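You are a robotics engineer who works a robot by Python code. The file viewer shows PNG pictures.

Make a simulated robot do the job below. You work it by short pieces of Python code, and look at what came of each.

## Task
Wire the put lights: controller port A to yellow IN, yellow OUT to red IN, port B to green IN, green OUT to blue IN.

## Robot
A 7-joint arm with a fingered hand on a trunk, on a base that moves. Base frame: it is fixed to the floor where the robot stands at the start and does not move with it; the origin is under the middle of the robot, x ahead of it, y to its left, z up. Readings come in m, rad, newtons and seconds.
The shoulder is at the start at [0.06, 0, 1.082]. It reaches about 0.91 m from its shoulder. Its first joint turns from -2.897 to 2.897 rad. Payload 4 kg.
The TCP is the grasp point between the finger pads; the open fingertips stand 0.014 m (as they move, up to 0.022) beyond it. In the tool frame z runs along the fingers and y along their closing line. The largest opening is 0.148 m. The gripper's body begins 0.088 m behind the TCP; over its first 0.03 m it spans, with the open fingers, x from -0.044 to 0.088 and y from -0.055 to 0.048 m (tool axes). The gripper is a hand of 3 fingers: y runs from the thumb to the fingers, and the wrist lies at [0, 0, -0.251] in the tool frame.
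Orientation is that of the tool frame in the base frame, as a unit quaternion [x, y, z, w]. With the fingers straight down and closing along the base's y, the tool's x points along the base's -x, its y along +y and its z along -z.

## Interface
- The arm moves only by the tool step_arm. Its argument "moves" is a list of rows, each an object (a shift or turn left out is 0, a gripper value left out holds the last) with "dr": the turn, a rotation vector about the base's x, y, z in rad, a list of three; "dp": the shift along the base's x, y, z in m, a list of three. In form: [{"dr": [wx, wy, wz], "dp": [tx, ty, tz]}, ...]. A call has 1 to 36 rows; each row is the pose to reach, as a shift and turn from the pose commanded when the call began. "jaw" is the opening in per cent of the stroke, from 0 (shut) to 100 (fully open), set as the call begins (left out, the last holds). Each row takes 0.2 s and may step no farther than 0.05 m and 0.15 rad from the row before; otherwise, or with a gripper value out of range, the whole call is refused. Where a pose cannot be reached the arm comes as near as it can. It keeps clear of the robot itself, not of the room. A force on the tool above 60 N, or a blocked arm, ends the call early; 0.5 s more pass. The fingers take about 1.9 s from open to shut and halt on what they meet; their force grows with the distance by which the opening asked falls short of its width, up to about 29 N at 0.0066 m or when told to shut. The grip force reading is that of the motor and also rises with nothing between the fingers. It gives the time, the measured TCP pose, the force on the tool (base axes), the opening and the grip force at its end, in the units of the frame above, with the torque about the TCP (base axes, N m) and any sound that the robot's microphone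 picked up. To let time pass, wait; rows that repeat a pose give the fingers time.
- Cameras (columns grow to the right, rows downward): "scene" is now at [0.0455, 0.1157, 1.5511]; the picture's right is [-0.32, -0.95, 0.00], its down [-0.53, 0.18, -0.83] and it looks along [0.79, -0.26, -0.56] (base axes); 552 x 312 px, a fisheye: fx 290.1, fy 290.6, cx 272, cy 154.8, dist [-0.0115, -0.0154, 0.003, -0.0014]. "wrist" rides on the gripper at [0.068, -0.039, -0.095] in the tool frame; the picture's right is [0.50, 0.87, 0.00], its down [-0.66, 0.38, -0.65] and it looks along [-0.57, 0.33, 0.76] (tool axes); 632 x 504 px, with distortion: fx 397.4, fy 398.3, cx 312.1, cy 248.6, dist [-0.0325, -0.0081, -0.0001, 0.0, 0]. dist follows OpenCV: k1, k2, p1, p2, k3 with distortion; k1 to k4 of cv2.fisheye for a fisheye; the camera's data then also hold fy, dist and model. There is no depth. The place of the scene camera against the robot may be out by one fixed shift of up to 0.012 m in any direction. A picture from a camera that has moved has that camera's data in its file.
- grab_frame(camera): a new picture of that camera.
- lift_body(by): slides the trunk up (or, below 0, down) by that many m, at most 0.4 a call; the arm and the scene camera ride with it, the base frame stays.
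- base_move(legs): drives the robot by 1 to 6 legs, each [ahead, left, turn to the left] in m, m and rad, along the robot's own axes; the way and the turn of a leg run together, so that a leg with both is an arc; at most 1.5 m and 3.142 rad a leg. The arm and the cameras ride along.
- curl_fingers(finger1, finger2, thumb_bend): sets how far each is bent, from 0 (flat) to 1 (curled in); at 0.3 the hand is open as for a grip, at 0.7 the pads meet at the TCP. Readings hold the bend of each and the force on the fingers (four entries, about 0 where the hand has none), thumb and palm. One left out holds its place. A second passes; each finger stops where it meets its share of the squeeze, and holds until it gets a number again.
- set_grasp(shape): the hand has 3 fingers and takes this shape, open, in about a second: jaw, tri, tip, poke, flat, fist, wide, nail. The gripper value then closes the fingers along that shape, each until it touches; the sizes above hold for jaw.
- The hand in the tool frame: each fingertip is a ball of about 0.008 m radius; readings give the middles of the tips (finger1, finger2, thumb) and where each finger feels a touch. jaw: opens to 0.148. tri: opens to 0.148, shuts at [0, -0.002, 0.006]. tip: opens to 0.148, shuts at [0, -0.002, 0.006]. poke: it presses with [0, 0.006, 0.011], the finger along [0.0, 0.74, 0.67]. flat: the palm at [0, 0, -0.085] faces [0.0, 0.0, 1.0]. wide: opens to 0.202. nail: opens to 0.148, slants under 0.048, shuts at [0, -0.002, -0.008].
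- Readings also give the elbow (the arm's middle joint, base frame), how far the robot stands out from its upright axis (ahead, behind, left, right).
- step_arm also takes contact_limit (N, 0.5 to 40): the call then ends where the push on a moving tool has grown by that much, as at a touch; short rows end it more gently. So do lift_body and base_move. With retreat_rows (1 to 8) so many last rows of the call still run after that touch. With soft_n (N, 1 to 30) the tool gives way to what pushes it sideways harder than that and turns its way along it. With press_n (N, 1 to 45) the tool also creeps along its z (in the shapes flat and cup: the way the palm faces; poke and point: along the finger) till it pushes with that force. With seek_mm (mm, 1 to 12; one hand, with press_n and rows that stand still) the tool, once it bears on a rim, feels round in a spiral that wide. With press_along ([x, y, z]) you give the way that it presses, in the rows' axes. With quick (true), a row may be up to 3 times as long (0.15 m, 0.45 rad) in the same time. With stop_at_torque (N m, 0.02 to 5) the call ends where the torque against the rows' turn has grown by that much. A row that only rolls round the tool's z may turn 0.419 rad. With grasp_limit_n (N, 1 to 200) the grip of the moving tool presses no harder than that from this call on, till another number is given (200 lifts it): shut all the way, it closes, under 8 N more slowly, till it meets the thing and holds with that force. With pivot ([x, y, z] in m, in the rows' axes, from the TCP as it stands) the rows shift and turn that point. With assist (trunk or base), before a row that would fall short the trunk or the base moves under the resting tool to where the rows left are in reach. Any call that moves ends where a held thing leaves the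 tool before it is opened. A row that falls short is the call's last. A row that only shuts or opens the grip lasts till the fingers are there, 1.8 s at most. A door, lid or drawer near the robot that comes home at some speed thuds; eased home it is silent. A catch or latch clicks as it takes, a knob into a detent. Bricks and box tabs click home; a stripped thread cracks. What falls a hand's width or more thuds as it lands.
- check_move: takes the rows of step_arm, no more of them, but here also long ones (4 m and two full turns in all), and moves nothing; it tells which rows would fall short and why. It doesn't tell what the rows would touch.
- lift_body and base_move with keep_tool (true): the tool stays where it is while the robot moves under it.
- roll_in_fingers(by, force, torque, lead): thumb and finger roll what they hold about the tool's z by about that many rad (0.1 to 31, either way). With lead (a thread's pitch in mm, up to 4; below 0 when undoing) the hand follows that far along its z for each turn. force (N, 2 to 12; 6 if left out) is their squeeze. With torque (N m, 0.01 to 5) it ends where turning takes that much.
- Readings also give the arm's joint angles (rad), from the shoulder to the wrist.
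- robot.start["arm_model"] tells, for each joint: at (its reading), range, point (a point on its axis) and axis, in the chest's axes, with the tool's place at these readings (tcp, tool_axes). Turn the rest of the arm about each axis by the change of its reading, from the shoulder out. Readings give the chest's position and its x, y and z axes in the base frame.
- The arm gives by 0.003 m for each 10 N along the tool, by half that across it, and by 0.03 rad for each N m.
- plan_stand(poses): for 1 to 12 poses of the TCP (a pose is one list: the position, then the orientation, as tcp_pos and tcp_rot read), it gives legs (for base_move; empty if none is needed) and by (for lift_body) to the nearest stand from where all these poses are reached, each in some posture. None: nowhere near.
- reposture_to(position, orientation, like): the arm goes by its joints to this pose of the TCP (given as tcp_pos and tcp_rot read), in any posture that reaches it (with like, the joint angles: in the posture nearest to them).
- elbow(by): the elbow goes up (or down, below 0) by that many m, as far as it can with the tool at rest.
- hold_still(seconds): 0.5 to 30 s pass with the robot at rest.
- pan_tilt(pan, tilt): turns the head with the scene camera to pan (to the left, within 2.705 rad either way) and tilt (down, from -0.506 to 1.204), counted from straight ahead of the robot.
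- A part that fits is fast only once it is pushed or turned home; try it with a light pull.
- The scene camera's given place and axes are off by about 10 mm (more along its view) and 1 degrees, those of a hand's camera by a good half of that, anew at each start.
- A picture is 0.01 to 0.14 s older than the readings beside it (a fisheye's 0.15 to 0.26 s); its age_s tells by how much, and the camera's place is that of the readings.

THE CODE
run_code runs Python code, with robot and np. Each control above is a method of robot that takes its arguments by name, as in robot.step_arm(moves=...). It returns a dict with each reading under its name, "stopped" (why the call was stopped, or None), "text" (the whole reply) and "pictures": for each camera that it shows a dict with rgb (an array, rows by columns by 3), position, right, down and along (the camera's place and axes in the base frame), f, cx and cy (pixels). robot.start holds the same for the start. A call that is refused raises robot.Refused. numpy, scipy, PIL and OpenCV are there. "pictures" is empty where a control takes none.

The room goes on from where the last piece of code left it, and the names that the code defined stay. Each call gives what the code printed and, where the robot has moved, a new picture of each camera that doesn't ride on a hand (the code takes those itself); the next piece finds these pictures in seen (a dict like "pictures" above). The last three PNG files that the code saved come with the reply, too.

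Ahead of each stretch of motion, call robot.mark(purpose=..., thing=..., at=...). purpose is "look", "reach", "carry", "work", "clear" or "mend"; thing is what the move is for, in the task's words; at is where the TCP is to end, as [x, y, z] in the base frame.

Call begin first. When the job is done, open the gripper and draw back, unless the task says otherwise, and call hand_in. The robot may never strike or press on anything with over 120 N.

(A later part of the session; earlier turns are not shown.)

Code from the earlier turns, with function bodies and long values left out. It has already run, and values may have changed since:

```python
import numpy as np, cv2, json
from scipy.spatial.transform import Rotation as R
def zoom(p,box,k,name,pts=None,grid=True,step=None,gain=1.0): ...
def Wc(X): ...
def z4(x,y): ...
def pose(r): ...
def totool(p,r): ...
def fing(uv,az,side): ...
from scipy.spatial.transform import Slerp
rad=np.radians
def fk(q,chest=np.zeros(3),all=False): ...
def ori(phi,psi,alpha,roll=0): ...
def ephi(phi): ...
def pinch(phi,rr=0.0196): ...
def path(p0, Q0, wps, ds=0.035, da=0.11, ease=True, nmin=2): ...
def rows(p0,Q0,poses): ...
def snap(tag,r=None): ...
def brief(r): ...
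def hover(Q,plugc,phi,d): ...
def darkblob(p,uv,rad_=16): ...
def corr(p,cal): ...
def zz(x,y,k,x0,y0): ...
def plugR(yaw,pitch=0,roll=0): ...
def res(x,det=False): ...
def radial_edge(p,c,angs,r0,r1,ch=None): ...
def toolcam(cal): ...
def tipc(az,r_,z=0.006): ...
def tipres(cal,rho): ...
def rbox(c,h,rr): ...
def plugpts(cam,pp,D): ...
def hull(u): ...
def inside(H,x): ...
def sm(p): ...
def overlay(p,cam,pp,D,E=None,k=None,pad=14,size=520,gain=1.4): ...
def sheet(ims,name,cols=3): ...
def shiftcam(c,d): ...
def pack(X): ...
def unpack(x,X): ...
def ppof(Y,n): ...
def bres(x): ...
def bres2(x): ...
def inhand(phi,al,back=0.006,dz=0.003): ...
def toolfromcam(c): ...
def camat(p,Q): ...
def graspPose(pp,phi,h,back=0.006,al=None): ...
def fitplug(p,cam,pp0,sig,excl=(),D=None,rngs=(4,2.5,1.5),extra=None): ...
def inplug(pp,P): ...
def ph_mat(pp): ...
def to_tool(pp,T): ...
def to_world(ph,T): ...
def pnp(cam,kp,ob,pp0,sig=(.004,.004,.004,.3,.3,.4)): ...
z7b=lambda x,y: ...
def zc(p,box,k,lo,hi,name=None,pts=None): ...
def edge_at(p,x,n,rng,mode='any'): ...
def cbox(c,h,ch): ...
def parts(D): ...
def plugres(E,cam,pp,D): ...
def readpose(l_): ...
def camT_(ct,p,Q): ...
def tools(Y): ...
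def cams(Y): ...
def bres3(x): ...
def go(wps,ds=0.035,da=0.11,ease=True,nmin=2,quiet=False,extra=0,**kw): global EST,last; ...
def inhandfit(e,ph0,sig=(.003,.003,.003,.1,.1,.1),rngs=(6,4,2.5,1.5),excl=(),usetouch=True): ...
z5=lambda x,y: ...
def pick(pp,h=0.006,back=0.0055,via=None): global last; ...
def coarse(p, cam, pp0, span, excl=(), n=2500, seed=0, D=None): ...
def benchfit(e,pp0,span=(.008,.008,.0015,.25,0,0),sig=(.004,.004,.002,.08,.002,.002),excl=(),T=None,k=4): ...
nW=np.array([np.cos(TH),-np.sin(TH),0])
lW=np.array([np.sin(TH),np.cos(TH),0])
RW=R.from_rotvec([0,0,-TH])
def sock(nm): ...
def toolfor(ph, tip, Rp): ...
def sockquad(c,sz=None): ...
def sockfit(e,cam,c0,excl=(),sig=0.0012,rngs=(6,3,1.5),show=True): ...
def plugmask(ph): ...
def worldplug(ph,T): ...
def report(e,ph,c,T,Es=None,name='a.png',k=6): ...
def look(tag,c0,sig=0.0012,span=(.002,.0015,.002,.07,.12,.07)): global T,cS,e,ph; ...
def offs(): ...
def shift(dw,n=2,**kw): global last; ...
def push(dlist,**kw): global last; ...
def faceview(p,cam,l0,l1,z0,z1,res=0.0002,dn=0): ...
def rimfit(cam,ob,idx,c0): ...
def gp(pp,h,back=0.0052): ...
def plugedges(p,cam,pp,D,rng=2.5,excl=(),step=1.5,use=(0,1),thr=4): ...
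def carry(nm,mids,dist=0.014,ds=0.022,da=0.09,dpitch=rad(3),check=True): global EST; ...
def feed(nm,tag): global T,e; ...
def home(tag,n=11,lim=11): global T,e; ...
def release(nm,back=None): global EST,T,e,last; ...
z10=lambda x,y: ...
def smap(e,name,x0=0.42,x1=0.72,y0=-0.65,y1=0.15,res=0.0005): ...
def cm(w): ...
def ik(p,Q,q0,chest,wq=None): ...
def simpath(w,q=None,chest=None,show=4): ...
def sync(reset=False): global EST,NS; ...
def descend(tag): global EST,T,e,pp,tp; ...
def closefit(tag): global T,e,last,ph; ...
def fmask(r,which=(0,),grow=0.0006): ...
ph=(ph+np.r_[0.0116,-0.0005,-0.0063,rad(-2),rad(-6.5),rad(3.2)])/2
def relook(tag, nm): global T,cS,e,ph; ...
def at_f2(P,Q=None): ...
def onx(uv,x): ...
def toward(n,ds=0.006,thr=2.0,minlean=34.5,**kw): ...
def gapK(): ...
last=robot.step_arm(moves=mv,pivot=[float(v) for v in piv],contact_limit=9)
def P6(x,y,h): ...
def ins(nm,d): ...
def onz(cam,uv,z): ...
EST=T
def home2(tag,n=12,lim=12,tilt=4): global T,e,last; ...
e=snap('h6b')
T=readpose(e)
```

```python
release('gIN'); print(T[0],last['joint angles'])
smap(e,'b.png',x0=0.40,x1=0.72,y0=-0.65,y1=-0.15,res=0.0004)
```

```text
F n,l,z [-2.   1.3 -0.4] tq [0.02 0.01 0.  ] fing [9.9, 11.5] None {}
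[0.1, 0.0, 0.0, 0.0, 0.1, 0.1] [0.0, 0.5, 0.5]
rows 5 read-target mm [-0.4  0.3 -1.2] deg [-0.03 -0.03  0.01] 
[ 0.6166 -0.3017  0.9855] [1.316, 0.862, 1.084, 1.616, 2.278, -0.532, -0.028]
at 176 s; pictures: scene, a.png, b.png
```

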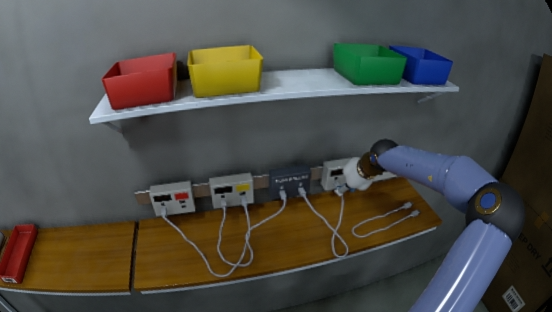

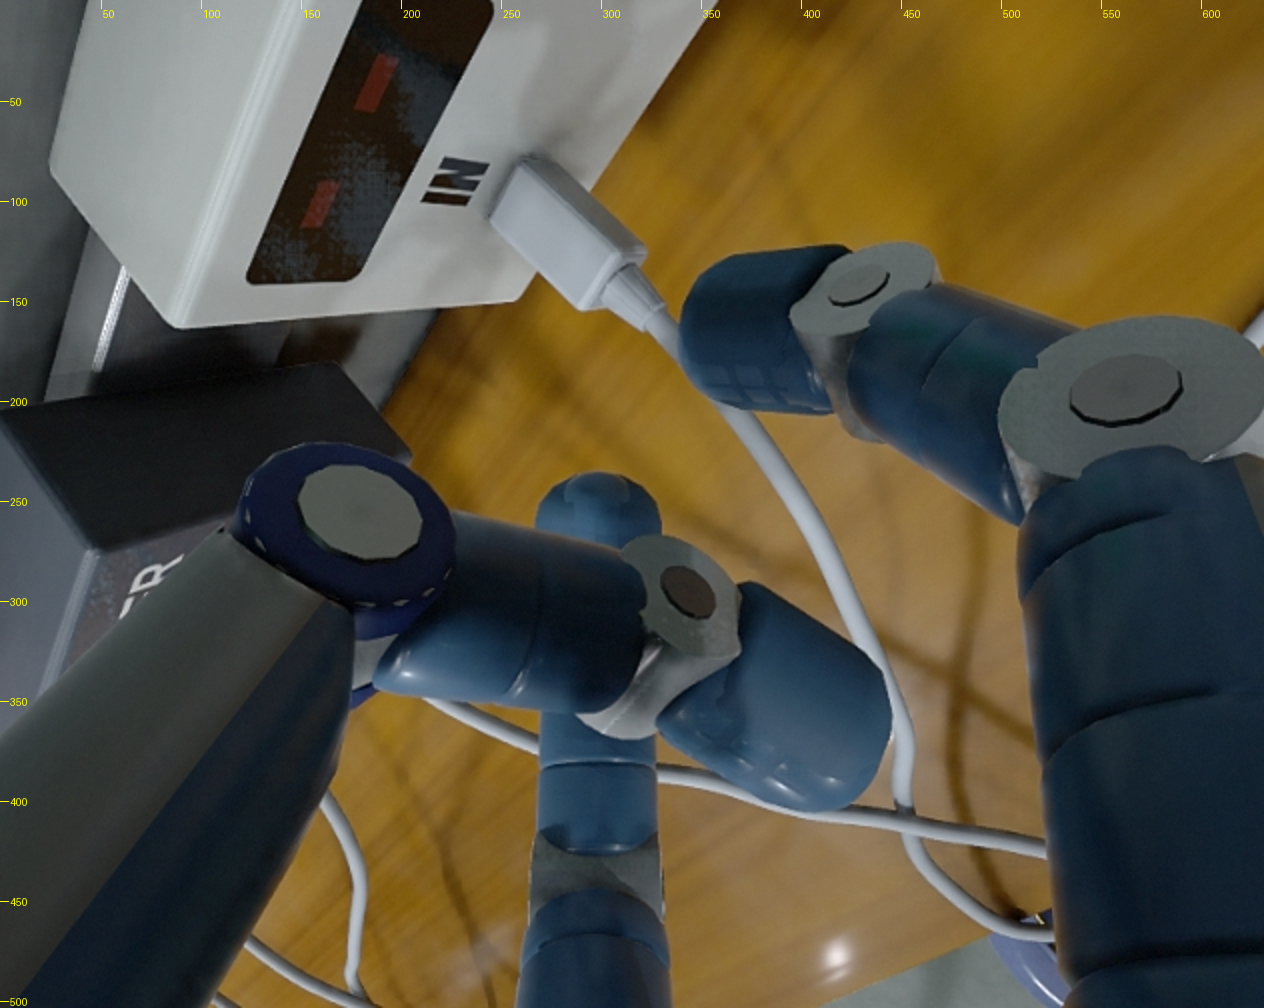

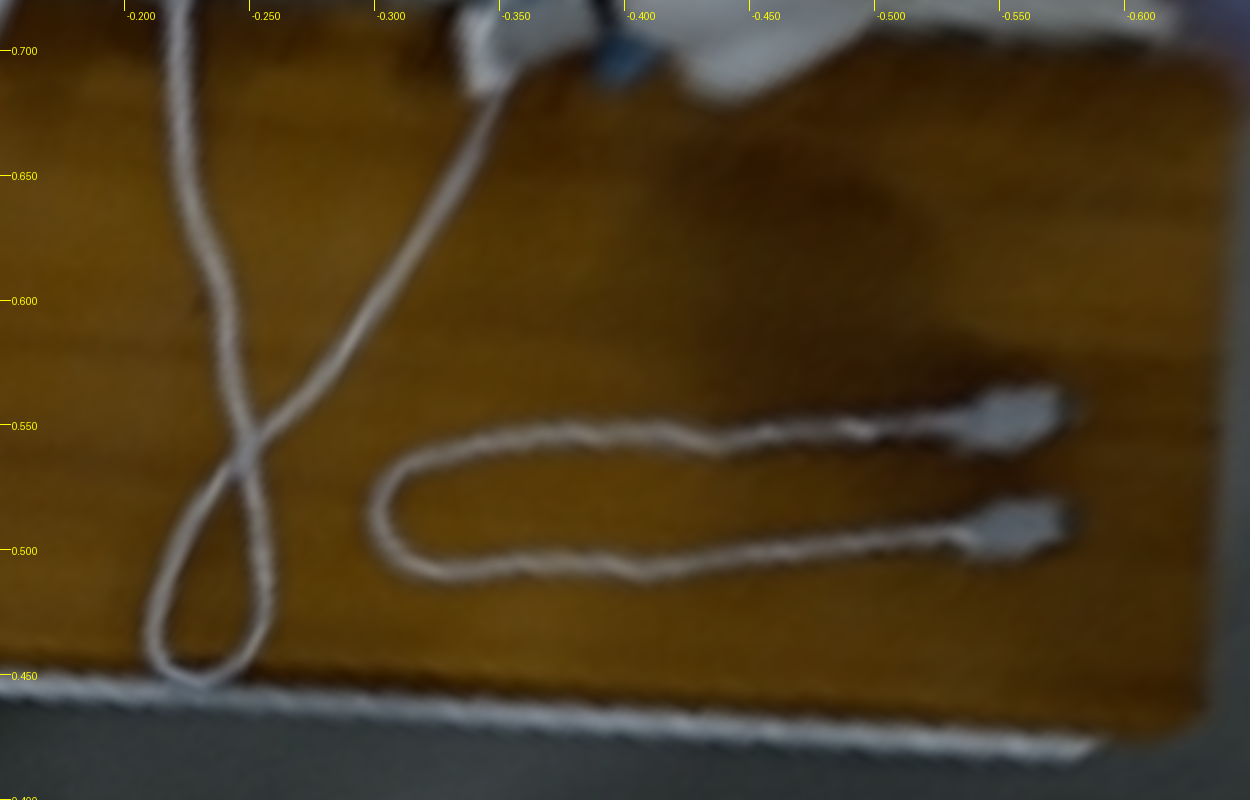

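```python
pp=P6(0.553,-0.553,-88); pc,Qc=gp(pp,0.03)
Qh=Slerp([0,1],R.concatenate([EST[1],Qc])); NS=1
w=[((0.588,-0.36,0.99),Qh(0.22)),((0.56,-0.48,0.96),Qh(0.74)),(pc+[0,0.008,0.018],Qh(0.98)),(pc,Qc)]
t=robot.check_move(moves=rows(*EST,path(*EST,w+[gp(pp,0.003)],ds=0.03,da=0.12)))['text'].split('\n')[0]; print(t)
if 'every row' in t:
    robot.mark(purpose='reach',thing='plug of the cable for green OUT',at=[float(v) for v in gp(pp,0.003)[0]])
    go(w,ds=0.03,da=0.12)
    e=snap('hov7'); T=readpose(e); sync(reset=True)
    zoom(e['w'],(0,0,632,504),2,'a.png',step=50,gain=1.3)
    pp,im=benchfit(e,pp,span=(.008,.008,.0015,.25,0,0)); im.save('b.png')
```

```text
every row is in reach
stopped None
clock 180.4
tcp_pos [0.5526, -0.547, 0.9012]
tcp_rot [-0.019, 0.931, -0.365, 0.006]
wrist_force [0.2, 0.0, -0.1]
wrist_torque [0.01, 0.01, -0.02]
finger_gap 0.0358
finger_force 0.1
bend [0.63, 0.63, 0.99]
finger forces [0.0, 0.1, 0.1, 0.0, 0.1, 0.0]
fingertips [[0.0186, 0.0106, 0.0052], [-0.019, 0.0097, 0.006], [-0.0003, 0.0282, -0.0395]]
joint angles [0.723, 1.079, 0.14, 0.997, 2.119, -0.796, 1.494]
elbow [0.2998, -0.2049, 1.2072]
chest position [0.0004, -0.0, 1.0814]
* joints allow a turn about the tool's z of [1.745, -4.538]
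rows 17 read-target mm [-0.2 -0.   0.8] deg [0.18 0.16 0.28] 
actual-commanded mm [0. 0. 0.]
coarse score 2.98
fit n 105 rms 0.21 d mm [ 0.39 -0.24 -0.77] deg [-0.2 -0.   0. ] sd [0.29 0.25 0.51 0.23 0.11 0.11]
plug [ 0.551  -0.553   0.8668] [-87.9  -0.    0. ]
at 180 s; pictures: scene, a.png, b.png
```

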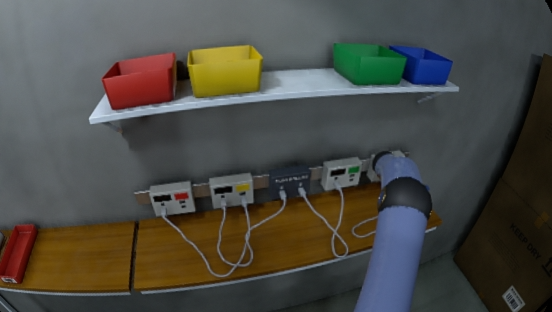

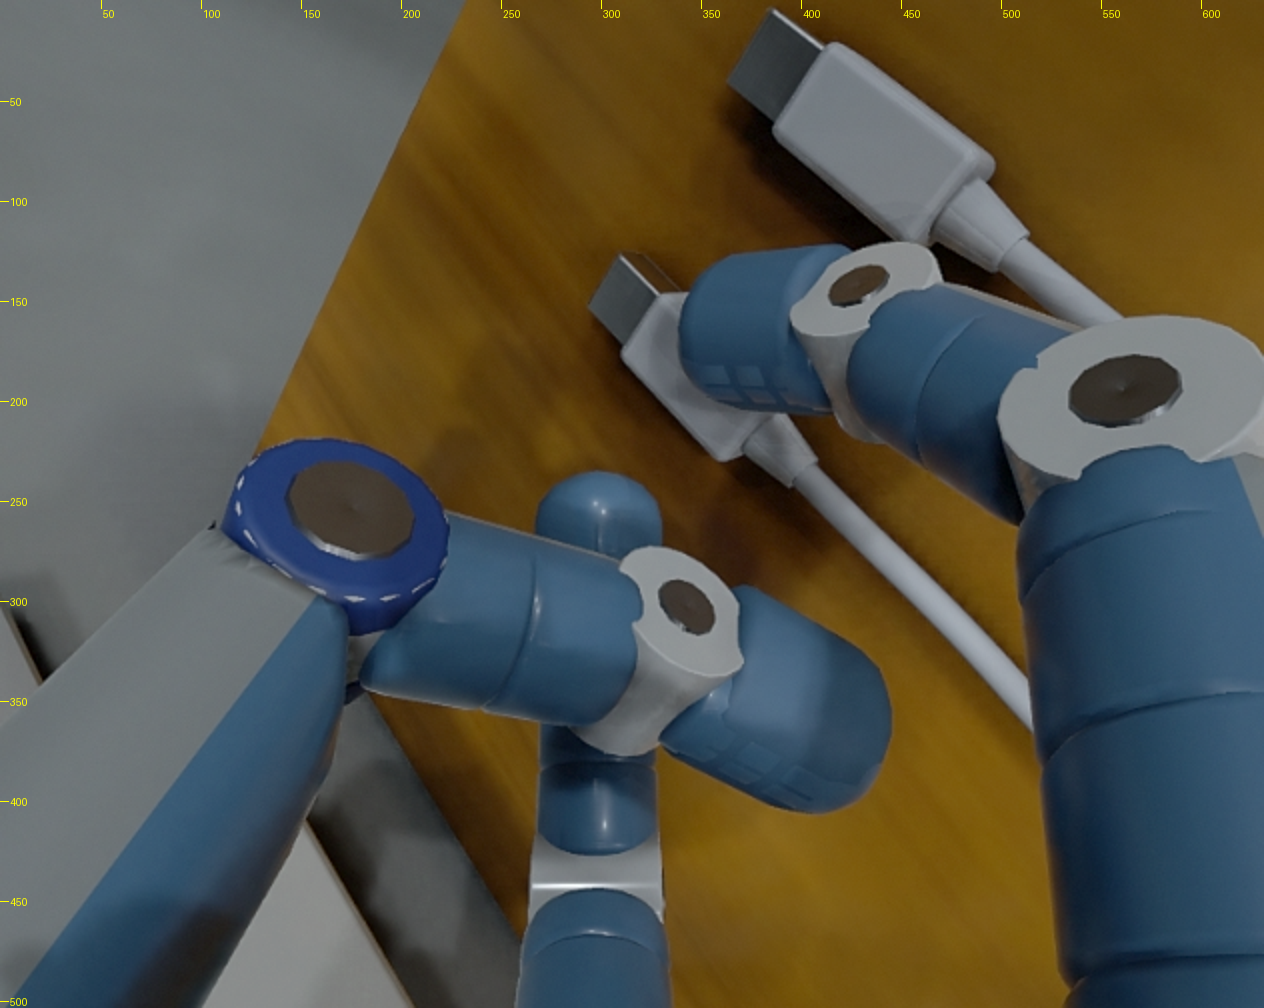

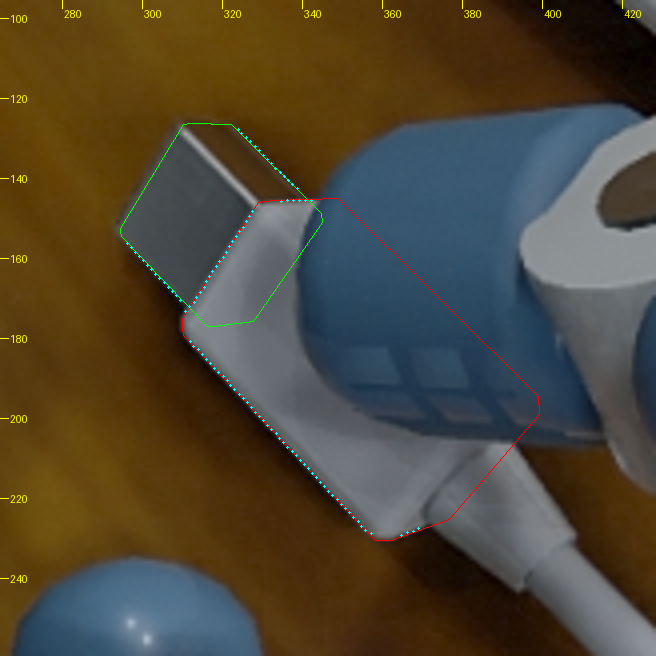

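```python
pn,imn=benchfit(e,P6(0.509,-0.555,-85),span=(.006,.006,.0015,.2,0,0)); print('neighbour in plug',np.round(inplug(pp,pn[None,:3])*1e3,1))
if abs(inplug(pp,pn[None,:3])[0,1])>0.039:
    robot.mark(purpose='reach',thing='plug of the cable for green OUT',at=[float(v) for v in gp(pp,0.003)[0]])
    ok=descend('down7'); print(ok,last['joint angles'],last['wrist_torque'])
    if ok: closefit('grip7')
```

```text
coarse score 4.38
fit n 169 rms 0.32 d mm [-0.13  0.46  0.45] deg [-0.4  0.  -0.1] sd [0.04 0.15 0.29 0.12 0.12 0.13]
plug [ 0.5076 -0.555   0.8654] [-87.5   0.   -0.1]
neighbour in plug [[  0.3 -43.5  -1.4]]
rows 10 read-target mm [-1.7 -0.8  8.3] deg [-0.17 -0.37 -0.25] stopped in row 10: the force on the tool changed by as much as was ask
[1.1, -2.1, 6.8] [3.7, 3.3, 0.0, 0.0, 0.1, 0.0]
coarse score 3.55
fit n 146 rms 0.41 d mm [ 0.15 -0.02 -0.22] deg [ 0.1 -0.   0. ] sd [0.16 0.13 0.23 0.22 0.12 0.12]
plug [ 0.5512 -0.5536  0.8659] [-87.  -0.   0.]
tips [[-9.9, -18.2, 2.5], [-9.7, 16.0, 3.4], [-52.8, 0.2, 25.3]]
True [0.717, 1.105, 0.119, 1.014, 2.093, -0.756, 1.55] [-0.04, -0.05, -0.02]
[0.3, 0.3, -0.5] [5.1, 5.0, 0.0, 0.0, 0.0, 0.0]
[0.5, 0.3, 0.4] [10.8, 10.6, 0.1, 0.1, 0.0, 0.0]
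coarse score 2.86
fit n 123 rms 0.31 d mm [-0.55 -0.53  0.79] deg [1.4 2.9 3.2] sd [0.19 0.2  0.29 0.66 1.05 1.1 ]
in hand mm [11.2 -0.6 -6.9] yaw pitch roll [-0.7 -5.1  0.9]
touch in plug [[-9.5, -7.7, 3.8], [-8.0, 7.1, 3.4]]
tips in plug [[-9.3, -12.7, 4.4], [-8.4, 12.8, 3.0], [-55.6, 0.2, 20.6]]
at 185 s; pictures: scene, b.png, a.png
```

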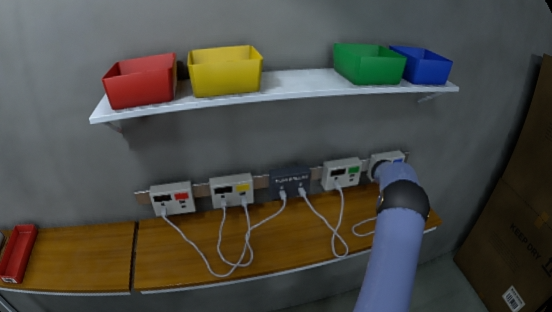

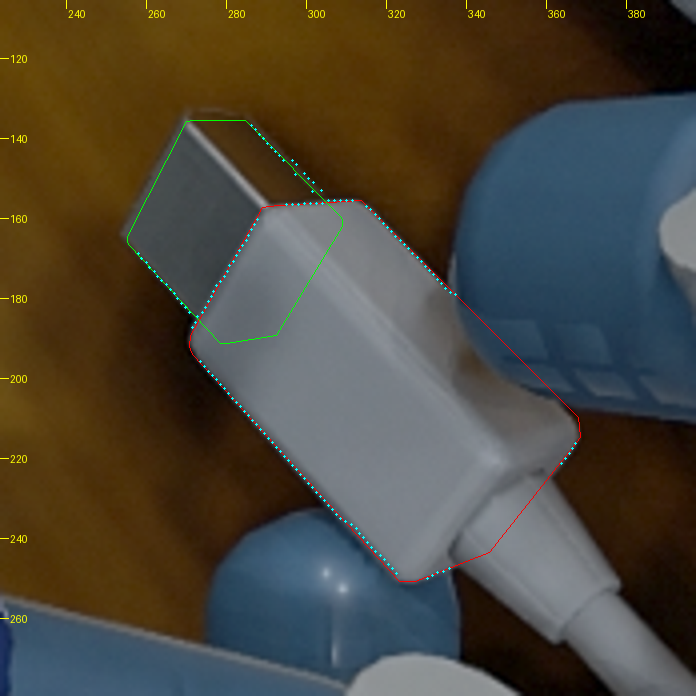

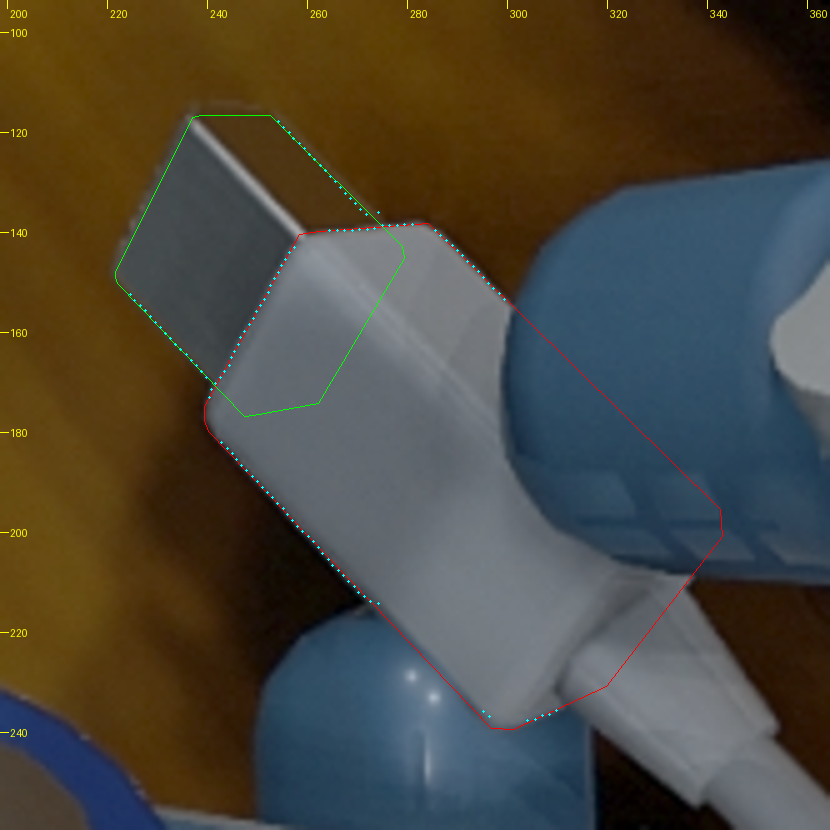

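```python
EST=T;NS=1; p0=T[0].copy()
ok=carry('gOUT',lambda pt:[(p0+[0.003,0.002,0.028],0.02),((0.587,-0.505,0.94),0.33),((0.603,-0.44,0.953),0.66),(pt-nW*0.012+[0,-0.006,0.0],0.99)],ds=0.024,da=0.1,dpitch=rad(2))
if ok:
    print(last['stopped'])
    e=snap('c7'); smap(e,'c.png',x0=0.36,x1=0.72,y0=-0.68,y1=-0.15,res=0.0005)
    look('l7',sock('gOUT'),span=(.003,.002,.003,.12,.2,.12)); sync()
```

```text
every row is in reach
rows 21 read-target mm [-1.6  1.6 -1. ] deg [ 0.15  0.03 -0.02] 
[0.5, -0.4, -0.5] [10.9, 10.9, 0.0, 0.0, 0.1, 0.0] [1.316, 1.031, 1.086, 1.431, 2.272, -0.614, -0.124]
None
coarse score 2.78
fit n 124 rms 0.43 d mm [ 0.15  0.1  -0.12] deg [0.1 1.1 5. ] sd [0.17 0.18 0.25 0.68 1.04 1.29]
in hand mm [11.2 -0.4 -6.9] yaw pitch roll [ -4.5 -10.3   5.1]
touch in plug [[-8.8, -6.5, 6.0], [-8.1, 6.4, 3.6]]
tips in plug [[-8.0, -13.1, 6.1], [-8.9, 12.3, 3.0], [-53.3, -1.9, 25.8]]
socket n [16 33 16 35] rms 0.16 shift n,l,z mm [-0.36  0.53 -0.11] size [12.99  8.98]
tip-socket n,l,z mm [-14.18  -1.43   2.48] yaw pitch roll [-3.8 -3.2  3.8]
actual-commanded mm [-0.2  0.6 -0.3]
at 190 s; pictures: scene, c.png, b.png, a.png
```

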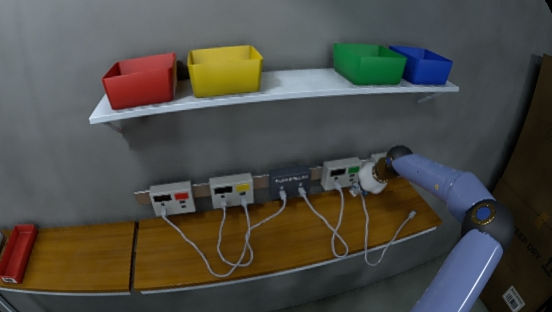

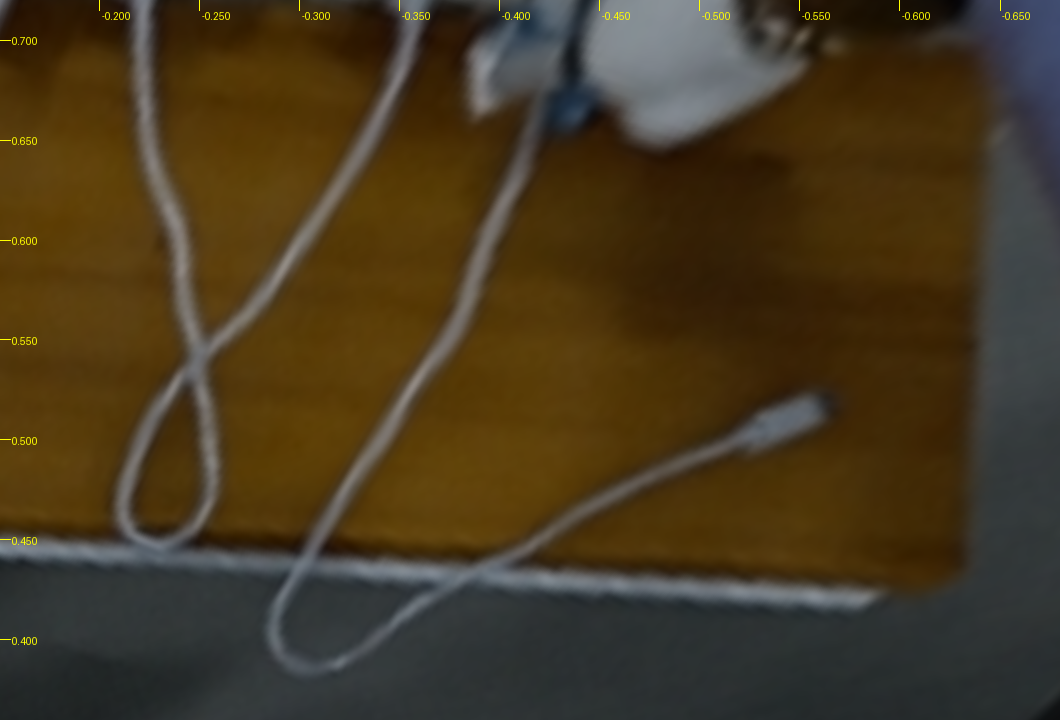

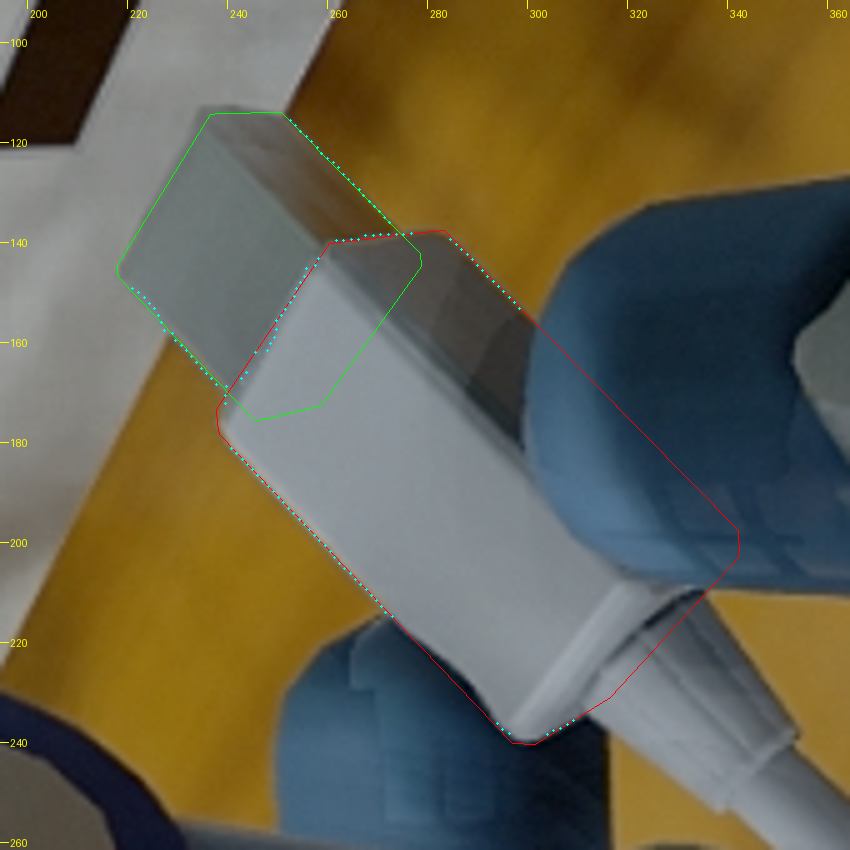

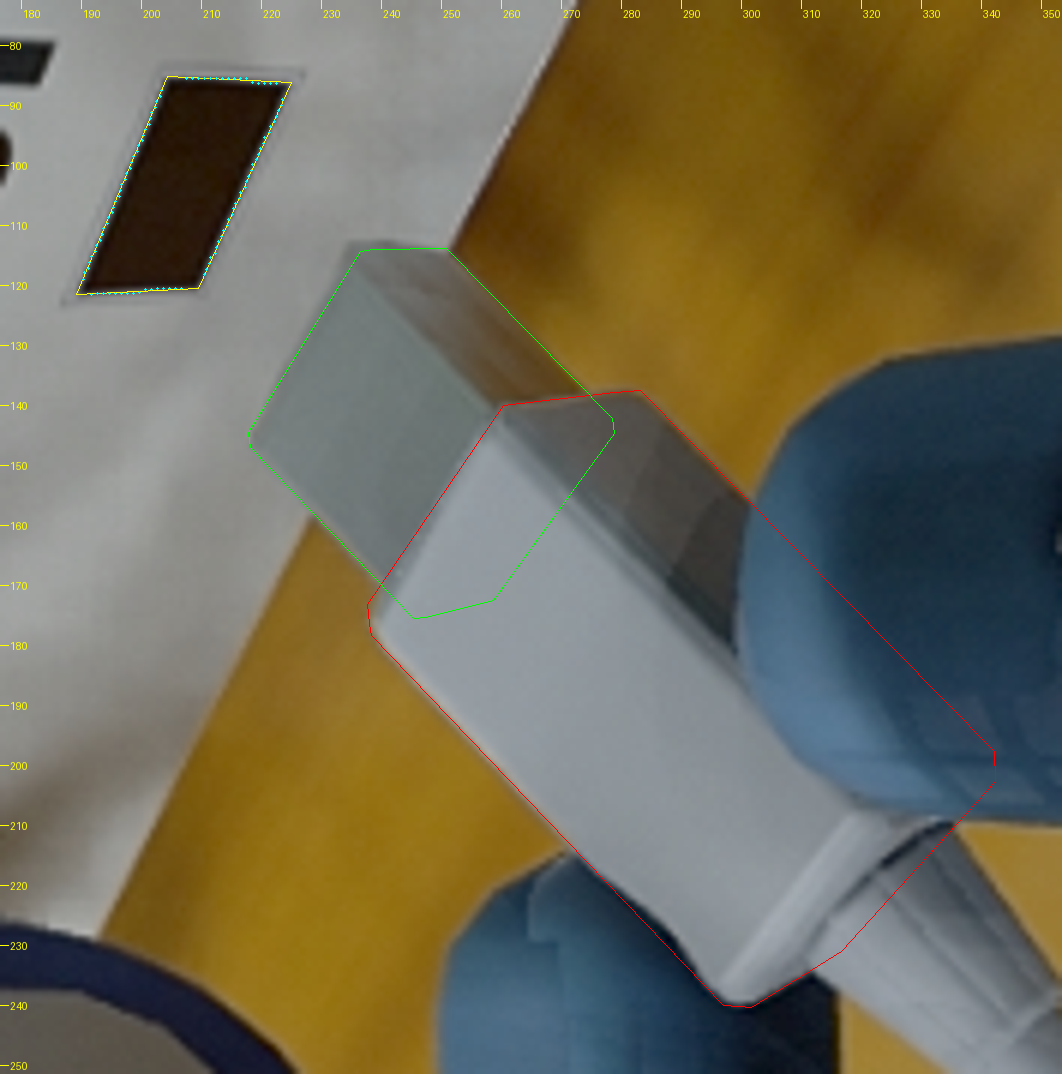

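```python
keep=ph.copy(); ph[5]=rad(3.5); ph[3]=rad(-3.8)
toward(-0.005,minlean=34.5); ph=keep; relook('m7','gOUT'); gapK(); zoom(e['w'],(0,0,632,504),2,'c.png',step=50,gain=1.3)
```

```text
lean 34.49988255416107 resid 1.856261448920847 turn 3.994285670763838
rows 3 read-target mm [-0.9  0.7  0.1] deg [-0.1  -0.24 -0.13] 
fit n 121 rms 0.38 d mm [ 0.01  0.05 -0.08] deg [-0.   0.1  0.1] sd [0.11 0.11 0.15 0.27 0.44 0.44]
in hand mm [11.2 -0.3 -7. ] yaw pitch roll [ -4.6 -10.2   5.1]
touch in plug [[-8.5, -7.5, 4.6], [-8.5, 8.1, 3.9]]
tips in plug [[-8.0, -13.1, 6.2], [-8.9, 12.2, 3.1], [-53.3, -1.9, 25.8]]
socket n [14 10 14 36] rms 0.18 shift n,l,z mm [-0.06 -0.08  0.18] size [13.1   9.01]
tip-socket n,l,z mm [-5.43 -0.5   1.72] yaw pitch roll [-0.8 -2.   1.4]
knuckle centre gap mm 42.7
at 191 s; pictures: scene, b.png, a.png, c.png
```

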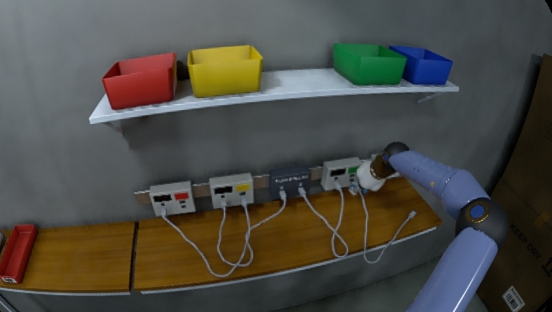

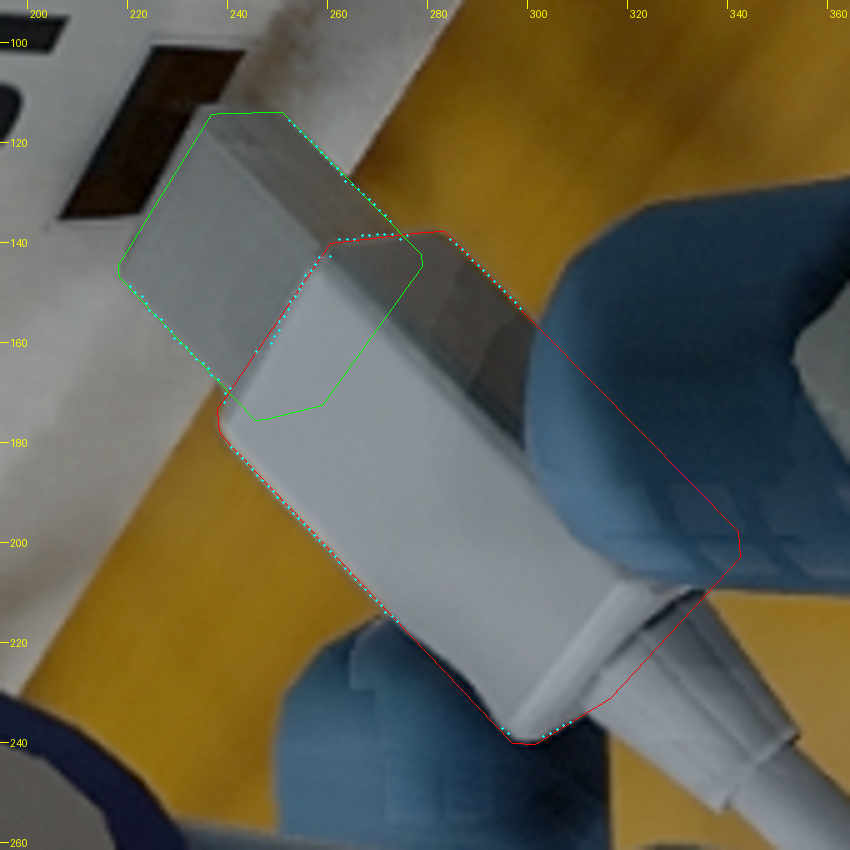

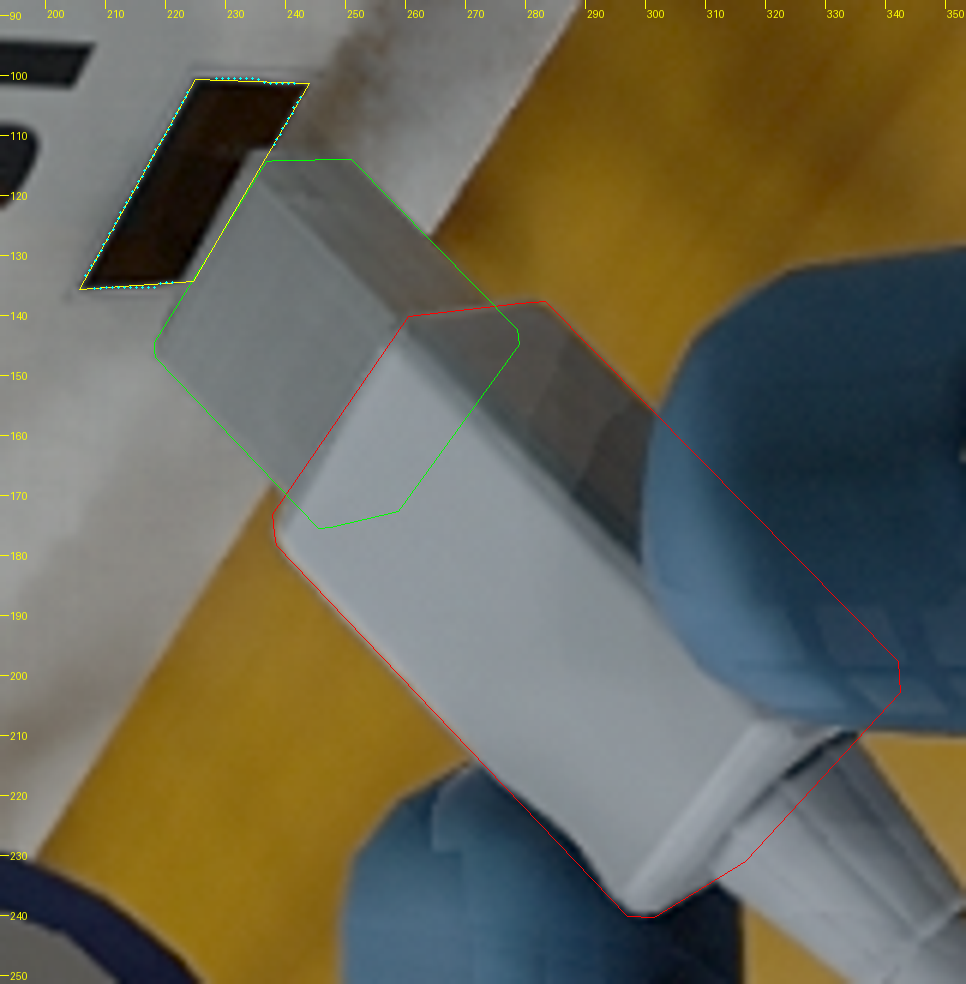

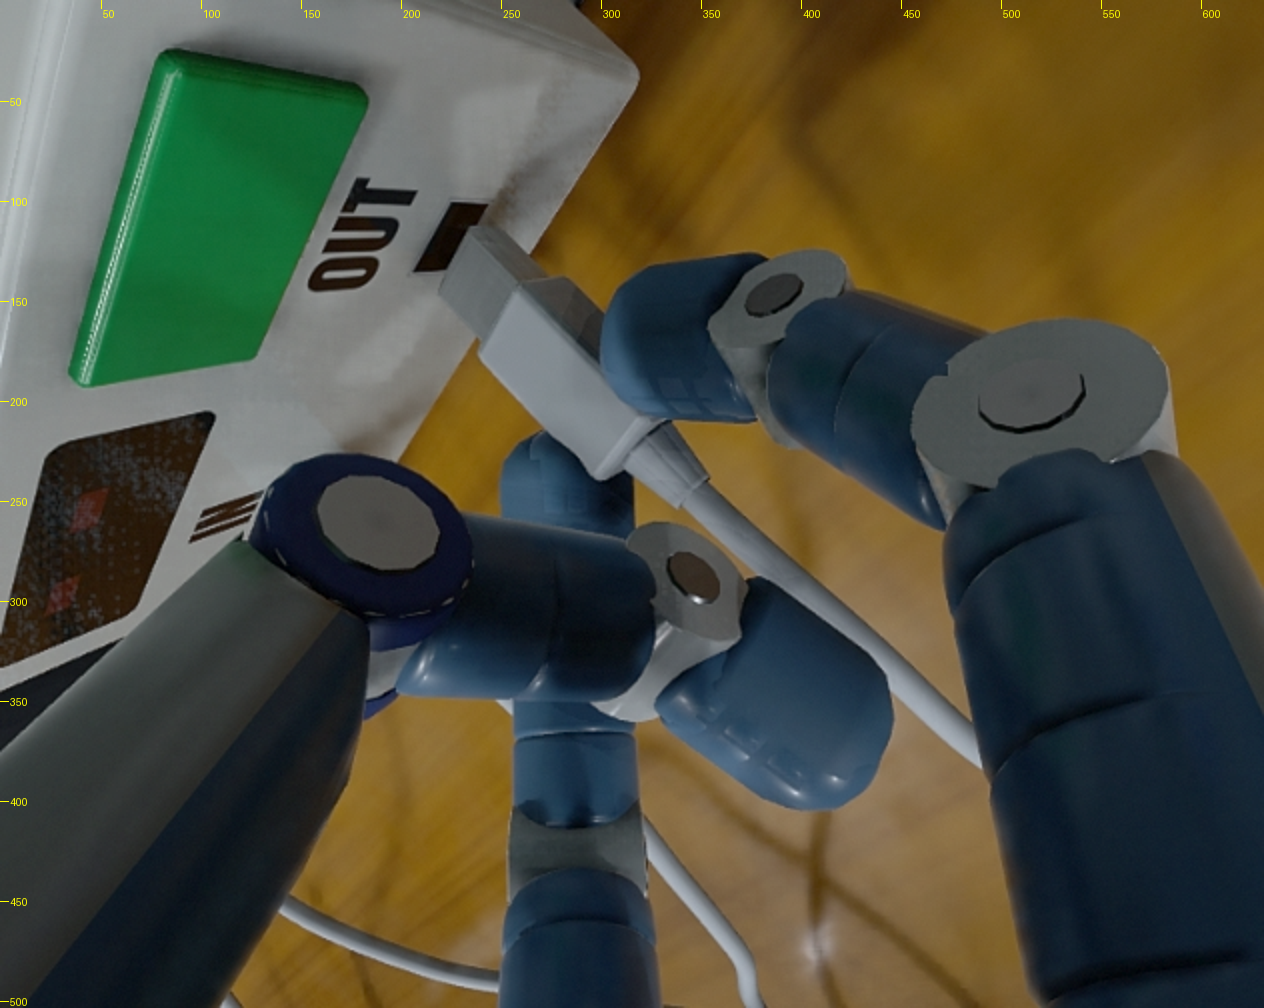

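```python
feed('gOUT','f7'); gapK()
```

```text
correct [ 5.4261 -0.2015 -0.1192]
F n,l,z [-3.   0.6 -0.3] tq [-0.03  0.02  0.  ] fing [11.1, 11.2] None {}
advance [ 7.9684 -0.9129  0.5285] gap was 3.4260614653380266 offset [ 2.5526 -1.4485  2.2971]
knuckle centre gap mm 34.8
at 193 s; pictures: scene, a.png
```

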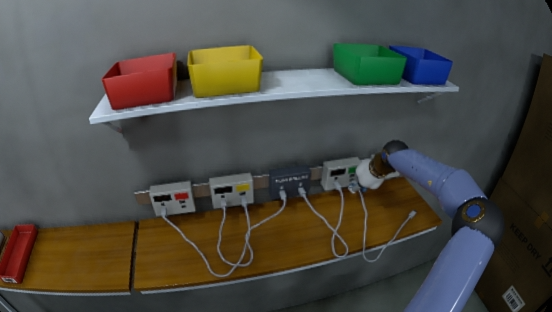

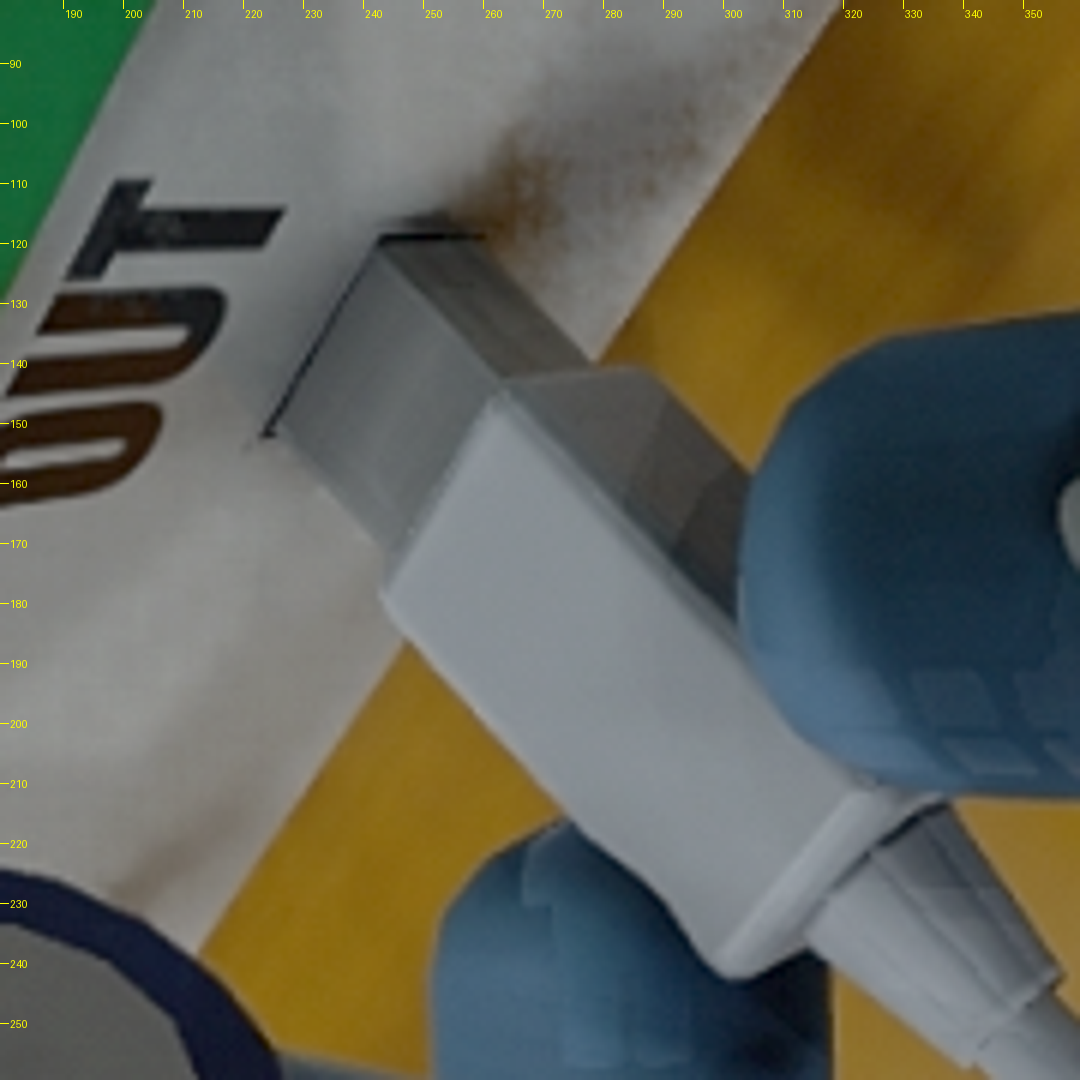

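```python
home2('h7',n=12,lim=18,tilt=4)
```

```text
[-15.6   1.5   2.8] [12.0, 13.4, 0.1, 0.0, 0.0, 0.1] None snap
knuckle centre gap mm 23.1
at 195 s; pictures: scene, a.png
```

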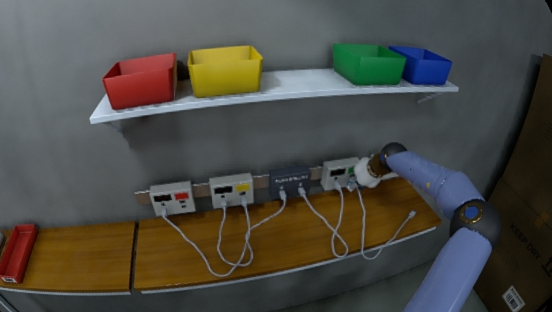

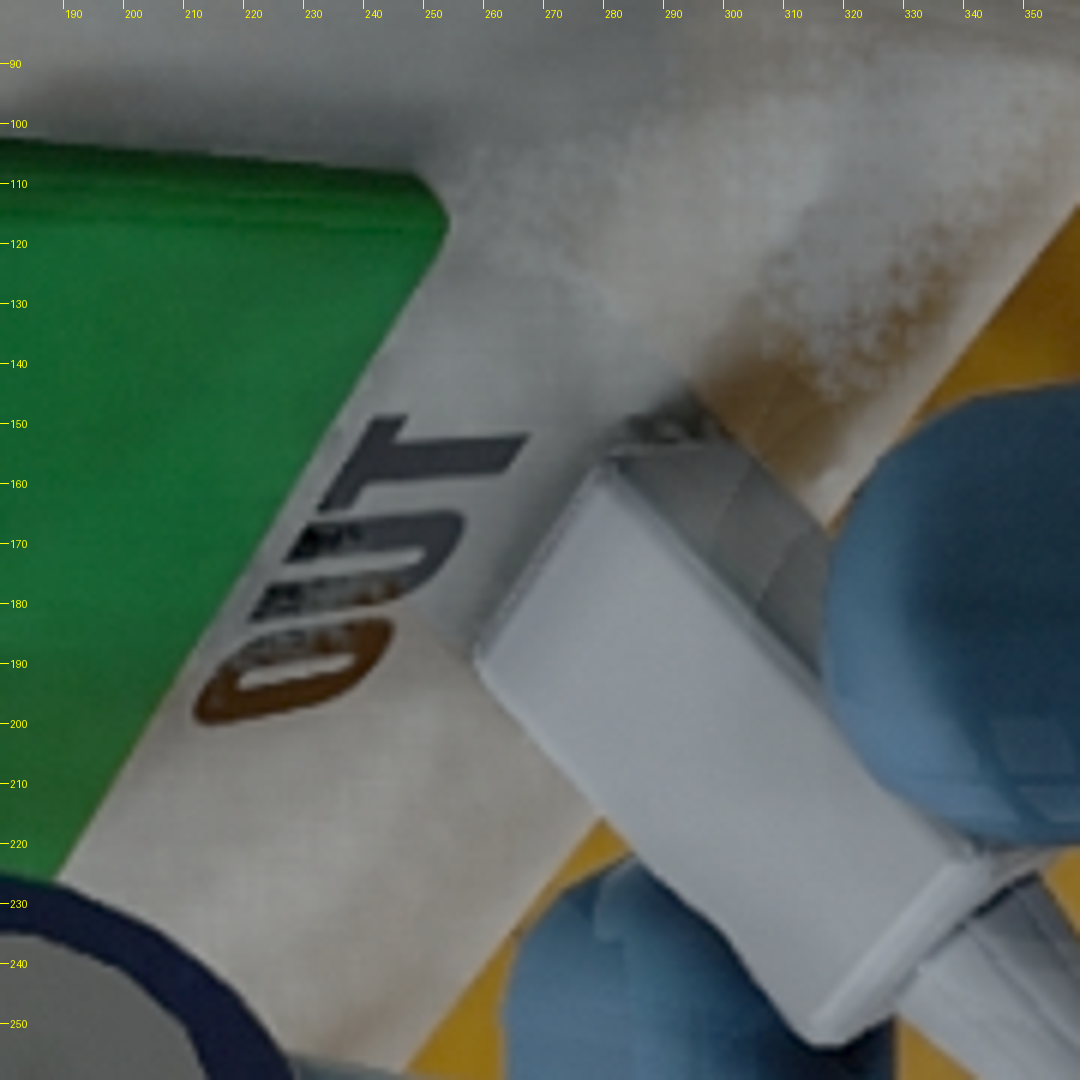

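```python
release('gOUT'); print(T[0],last['joint angles'])
smap(e,'b.png',x0=0.38,x1=0.66,y0=-0.65,y1=-0.25,res=0.0004); zoom(e['s'],(350,190,450,270),10,'c.png',step=10,gain=1.4)
```

```text
F n,l,z [-3.2  1.4 -0.6] tq [-0.02  0.03 -0.01] fing [9.9, 10.7] None {}
[0.1, 0.1, 0.0, 0.1, 0.0, 0.1] [0.6, -0.8, -0.2]
rows 5 read-target mm [-0.2 -0.  -0.5] deg [-0.13 -0.06 -0.18] 
[ 0.6135 -0.3606  0.9868] [1.384, 0.99, 1.155, 1.478, 2.269, -0.606, -0.178]
at 199 s; pictures: scene, a.png, b.png, c.png
```

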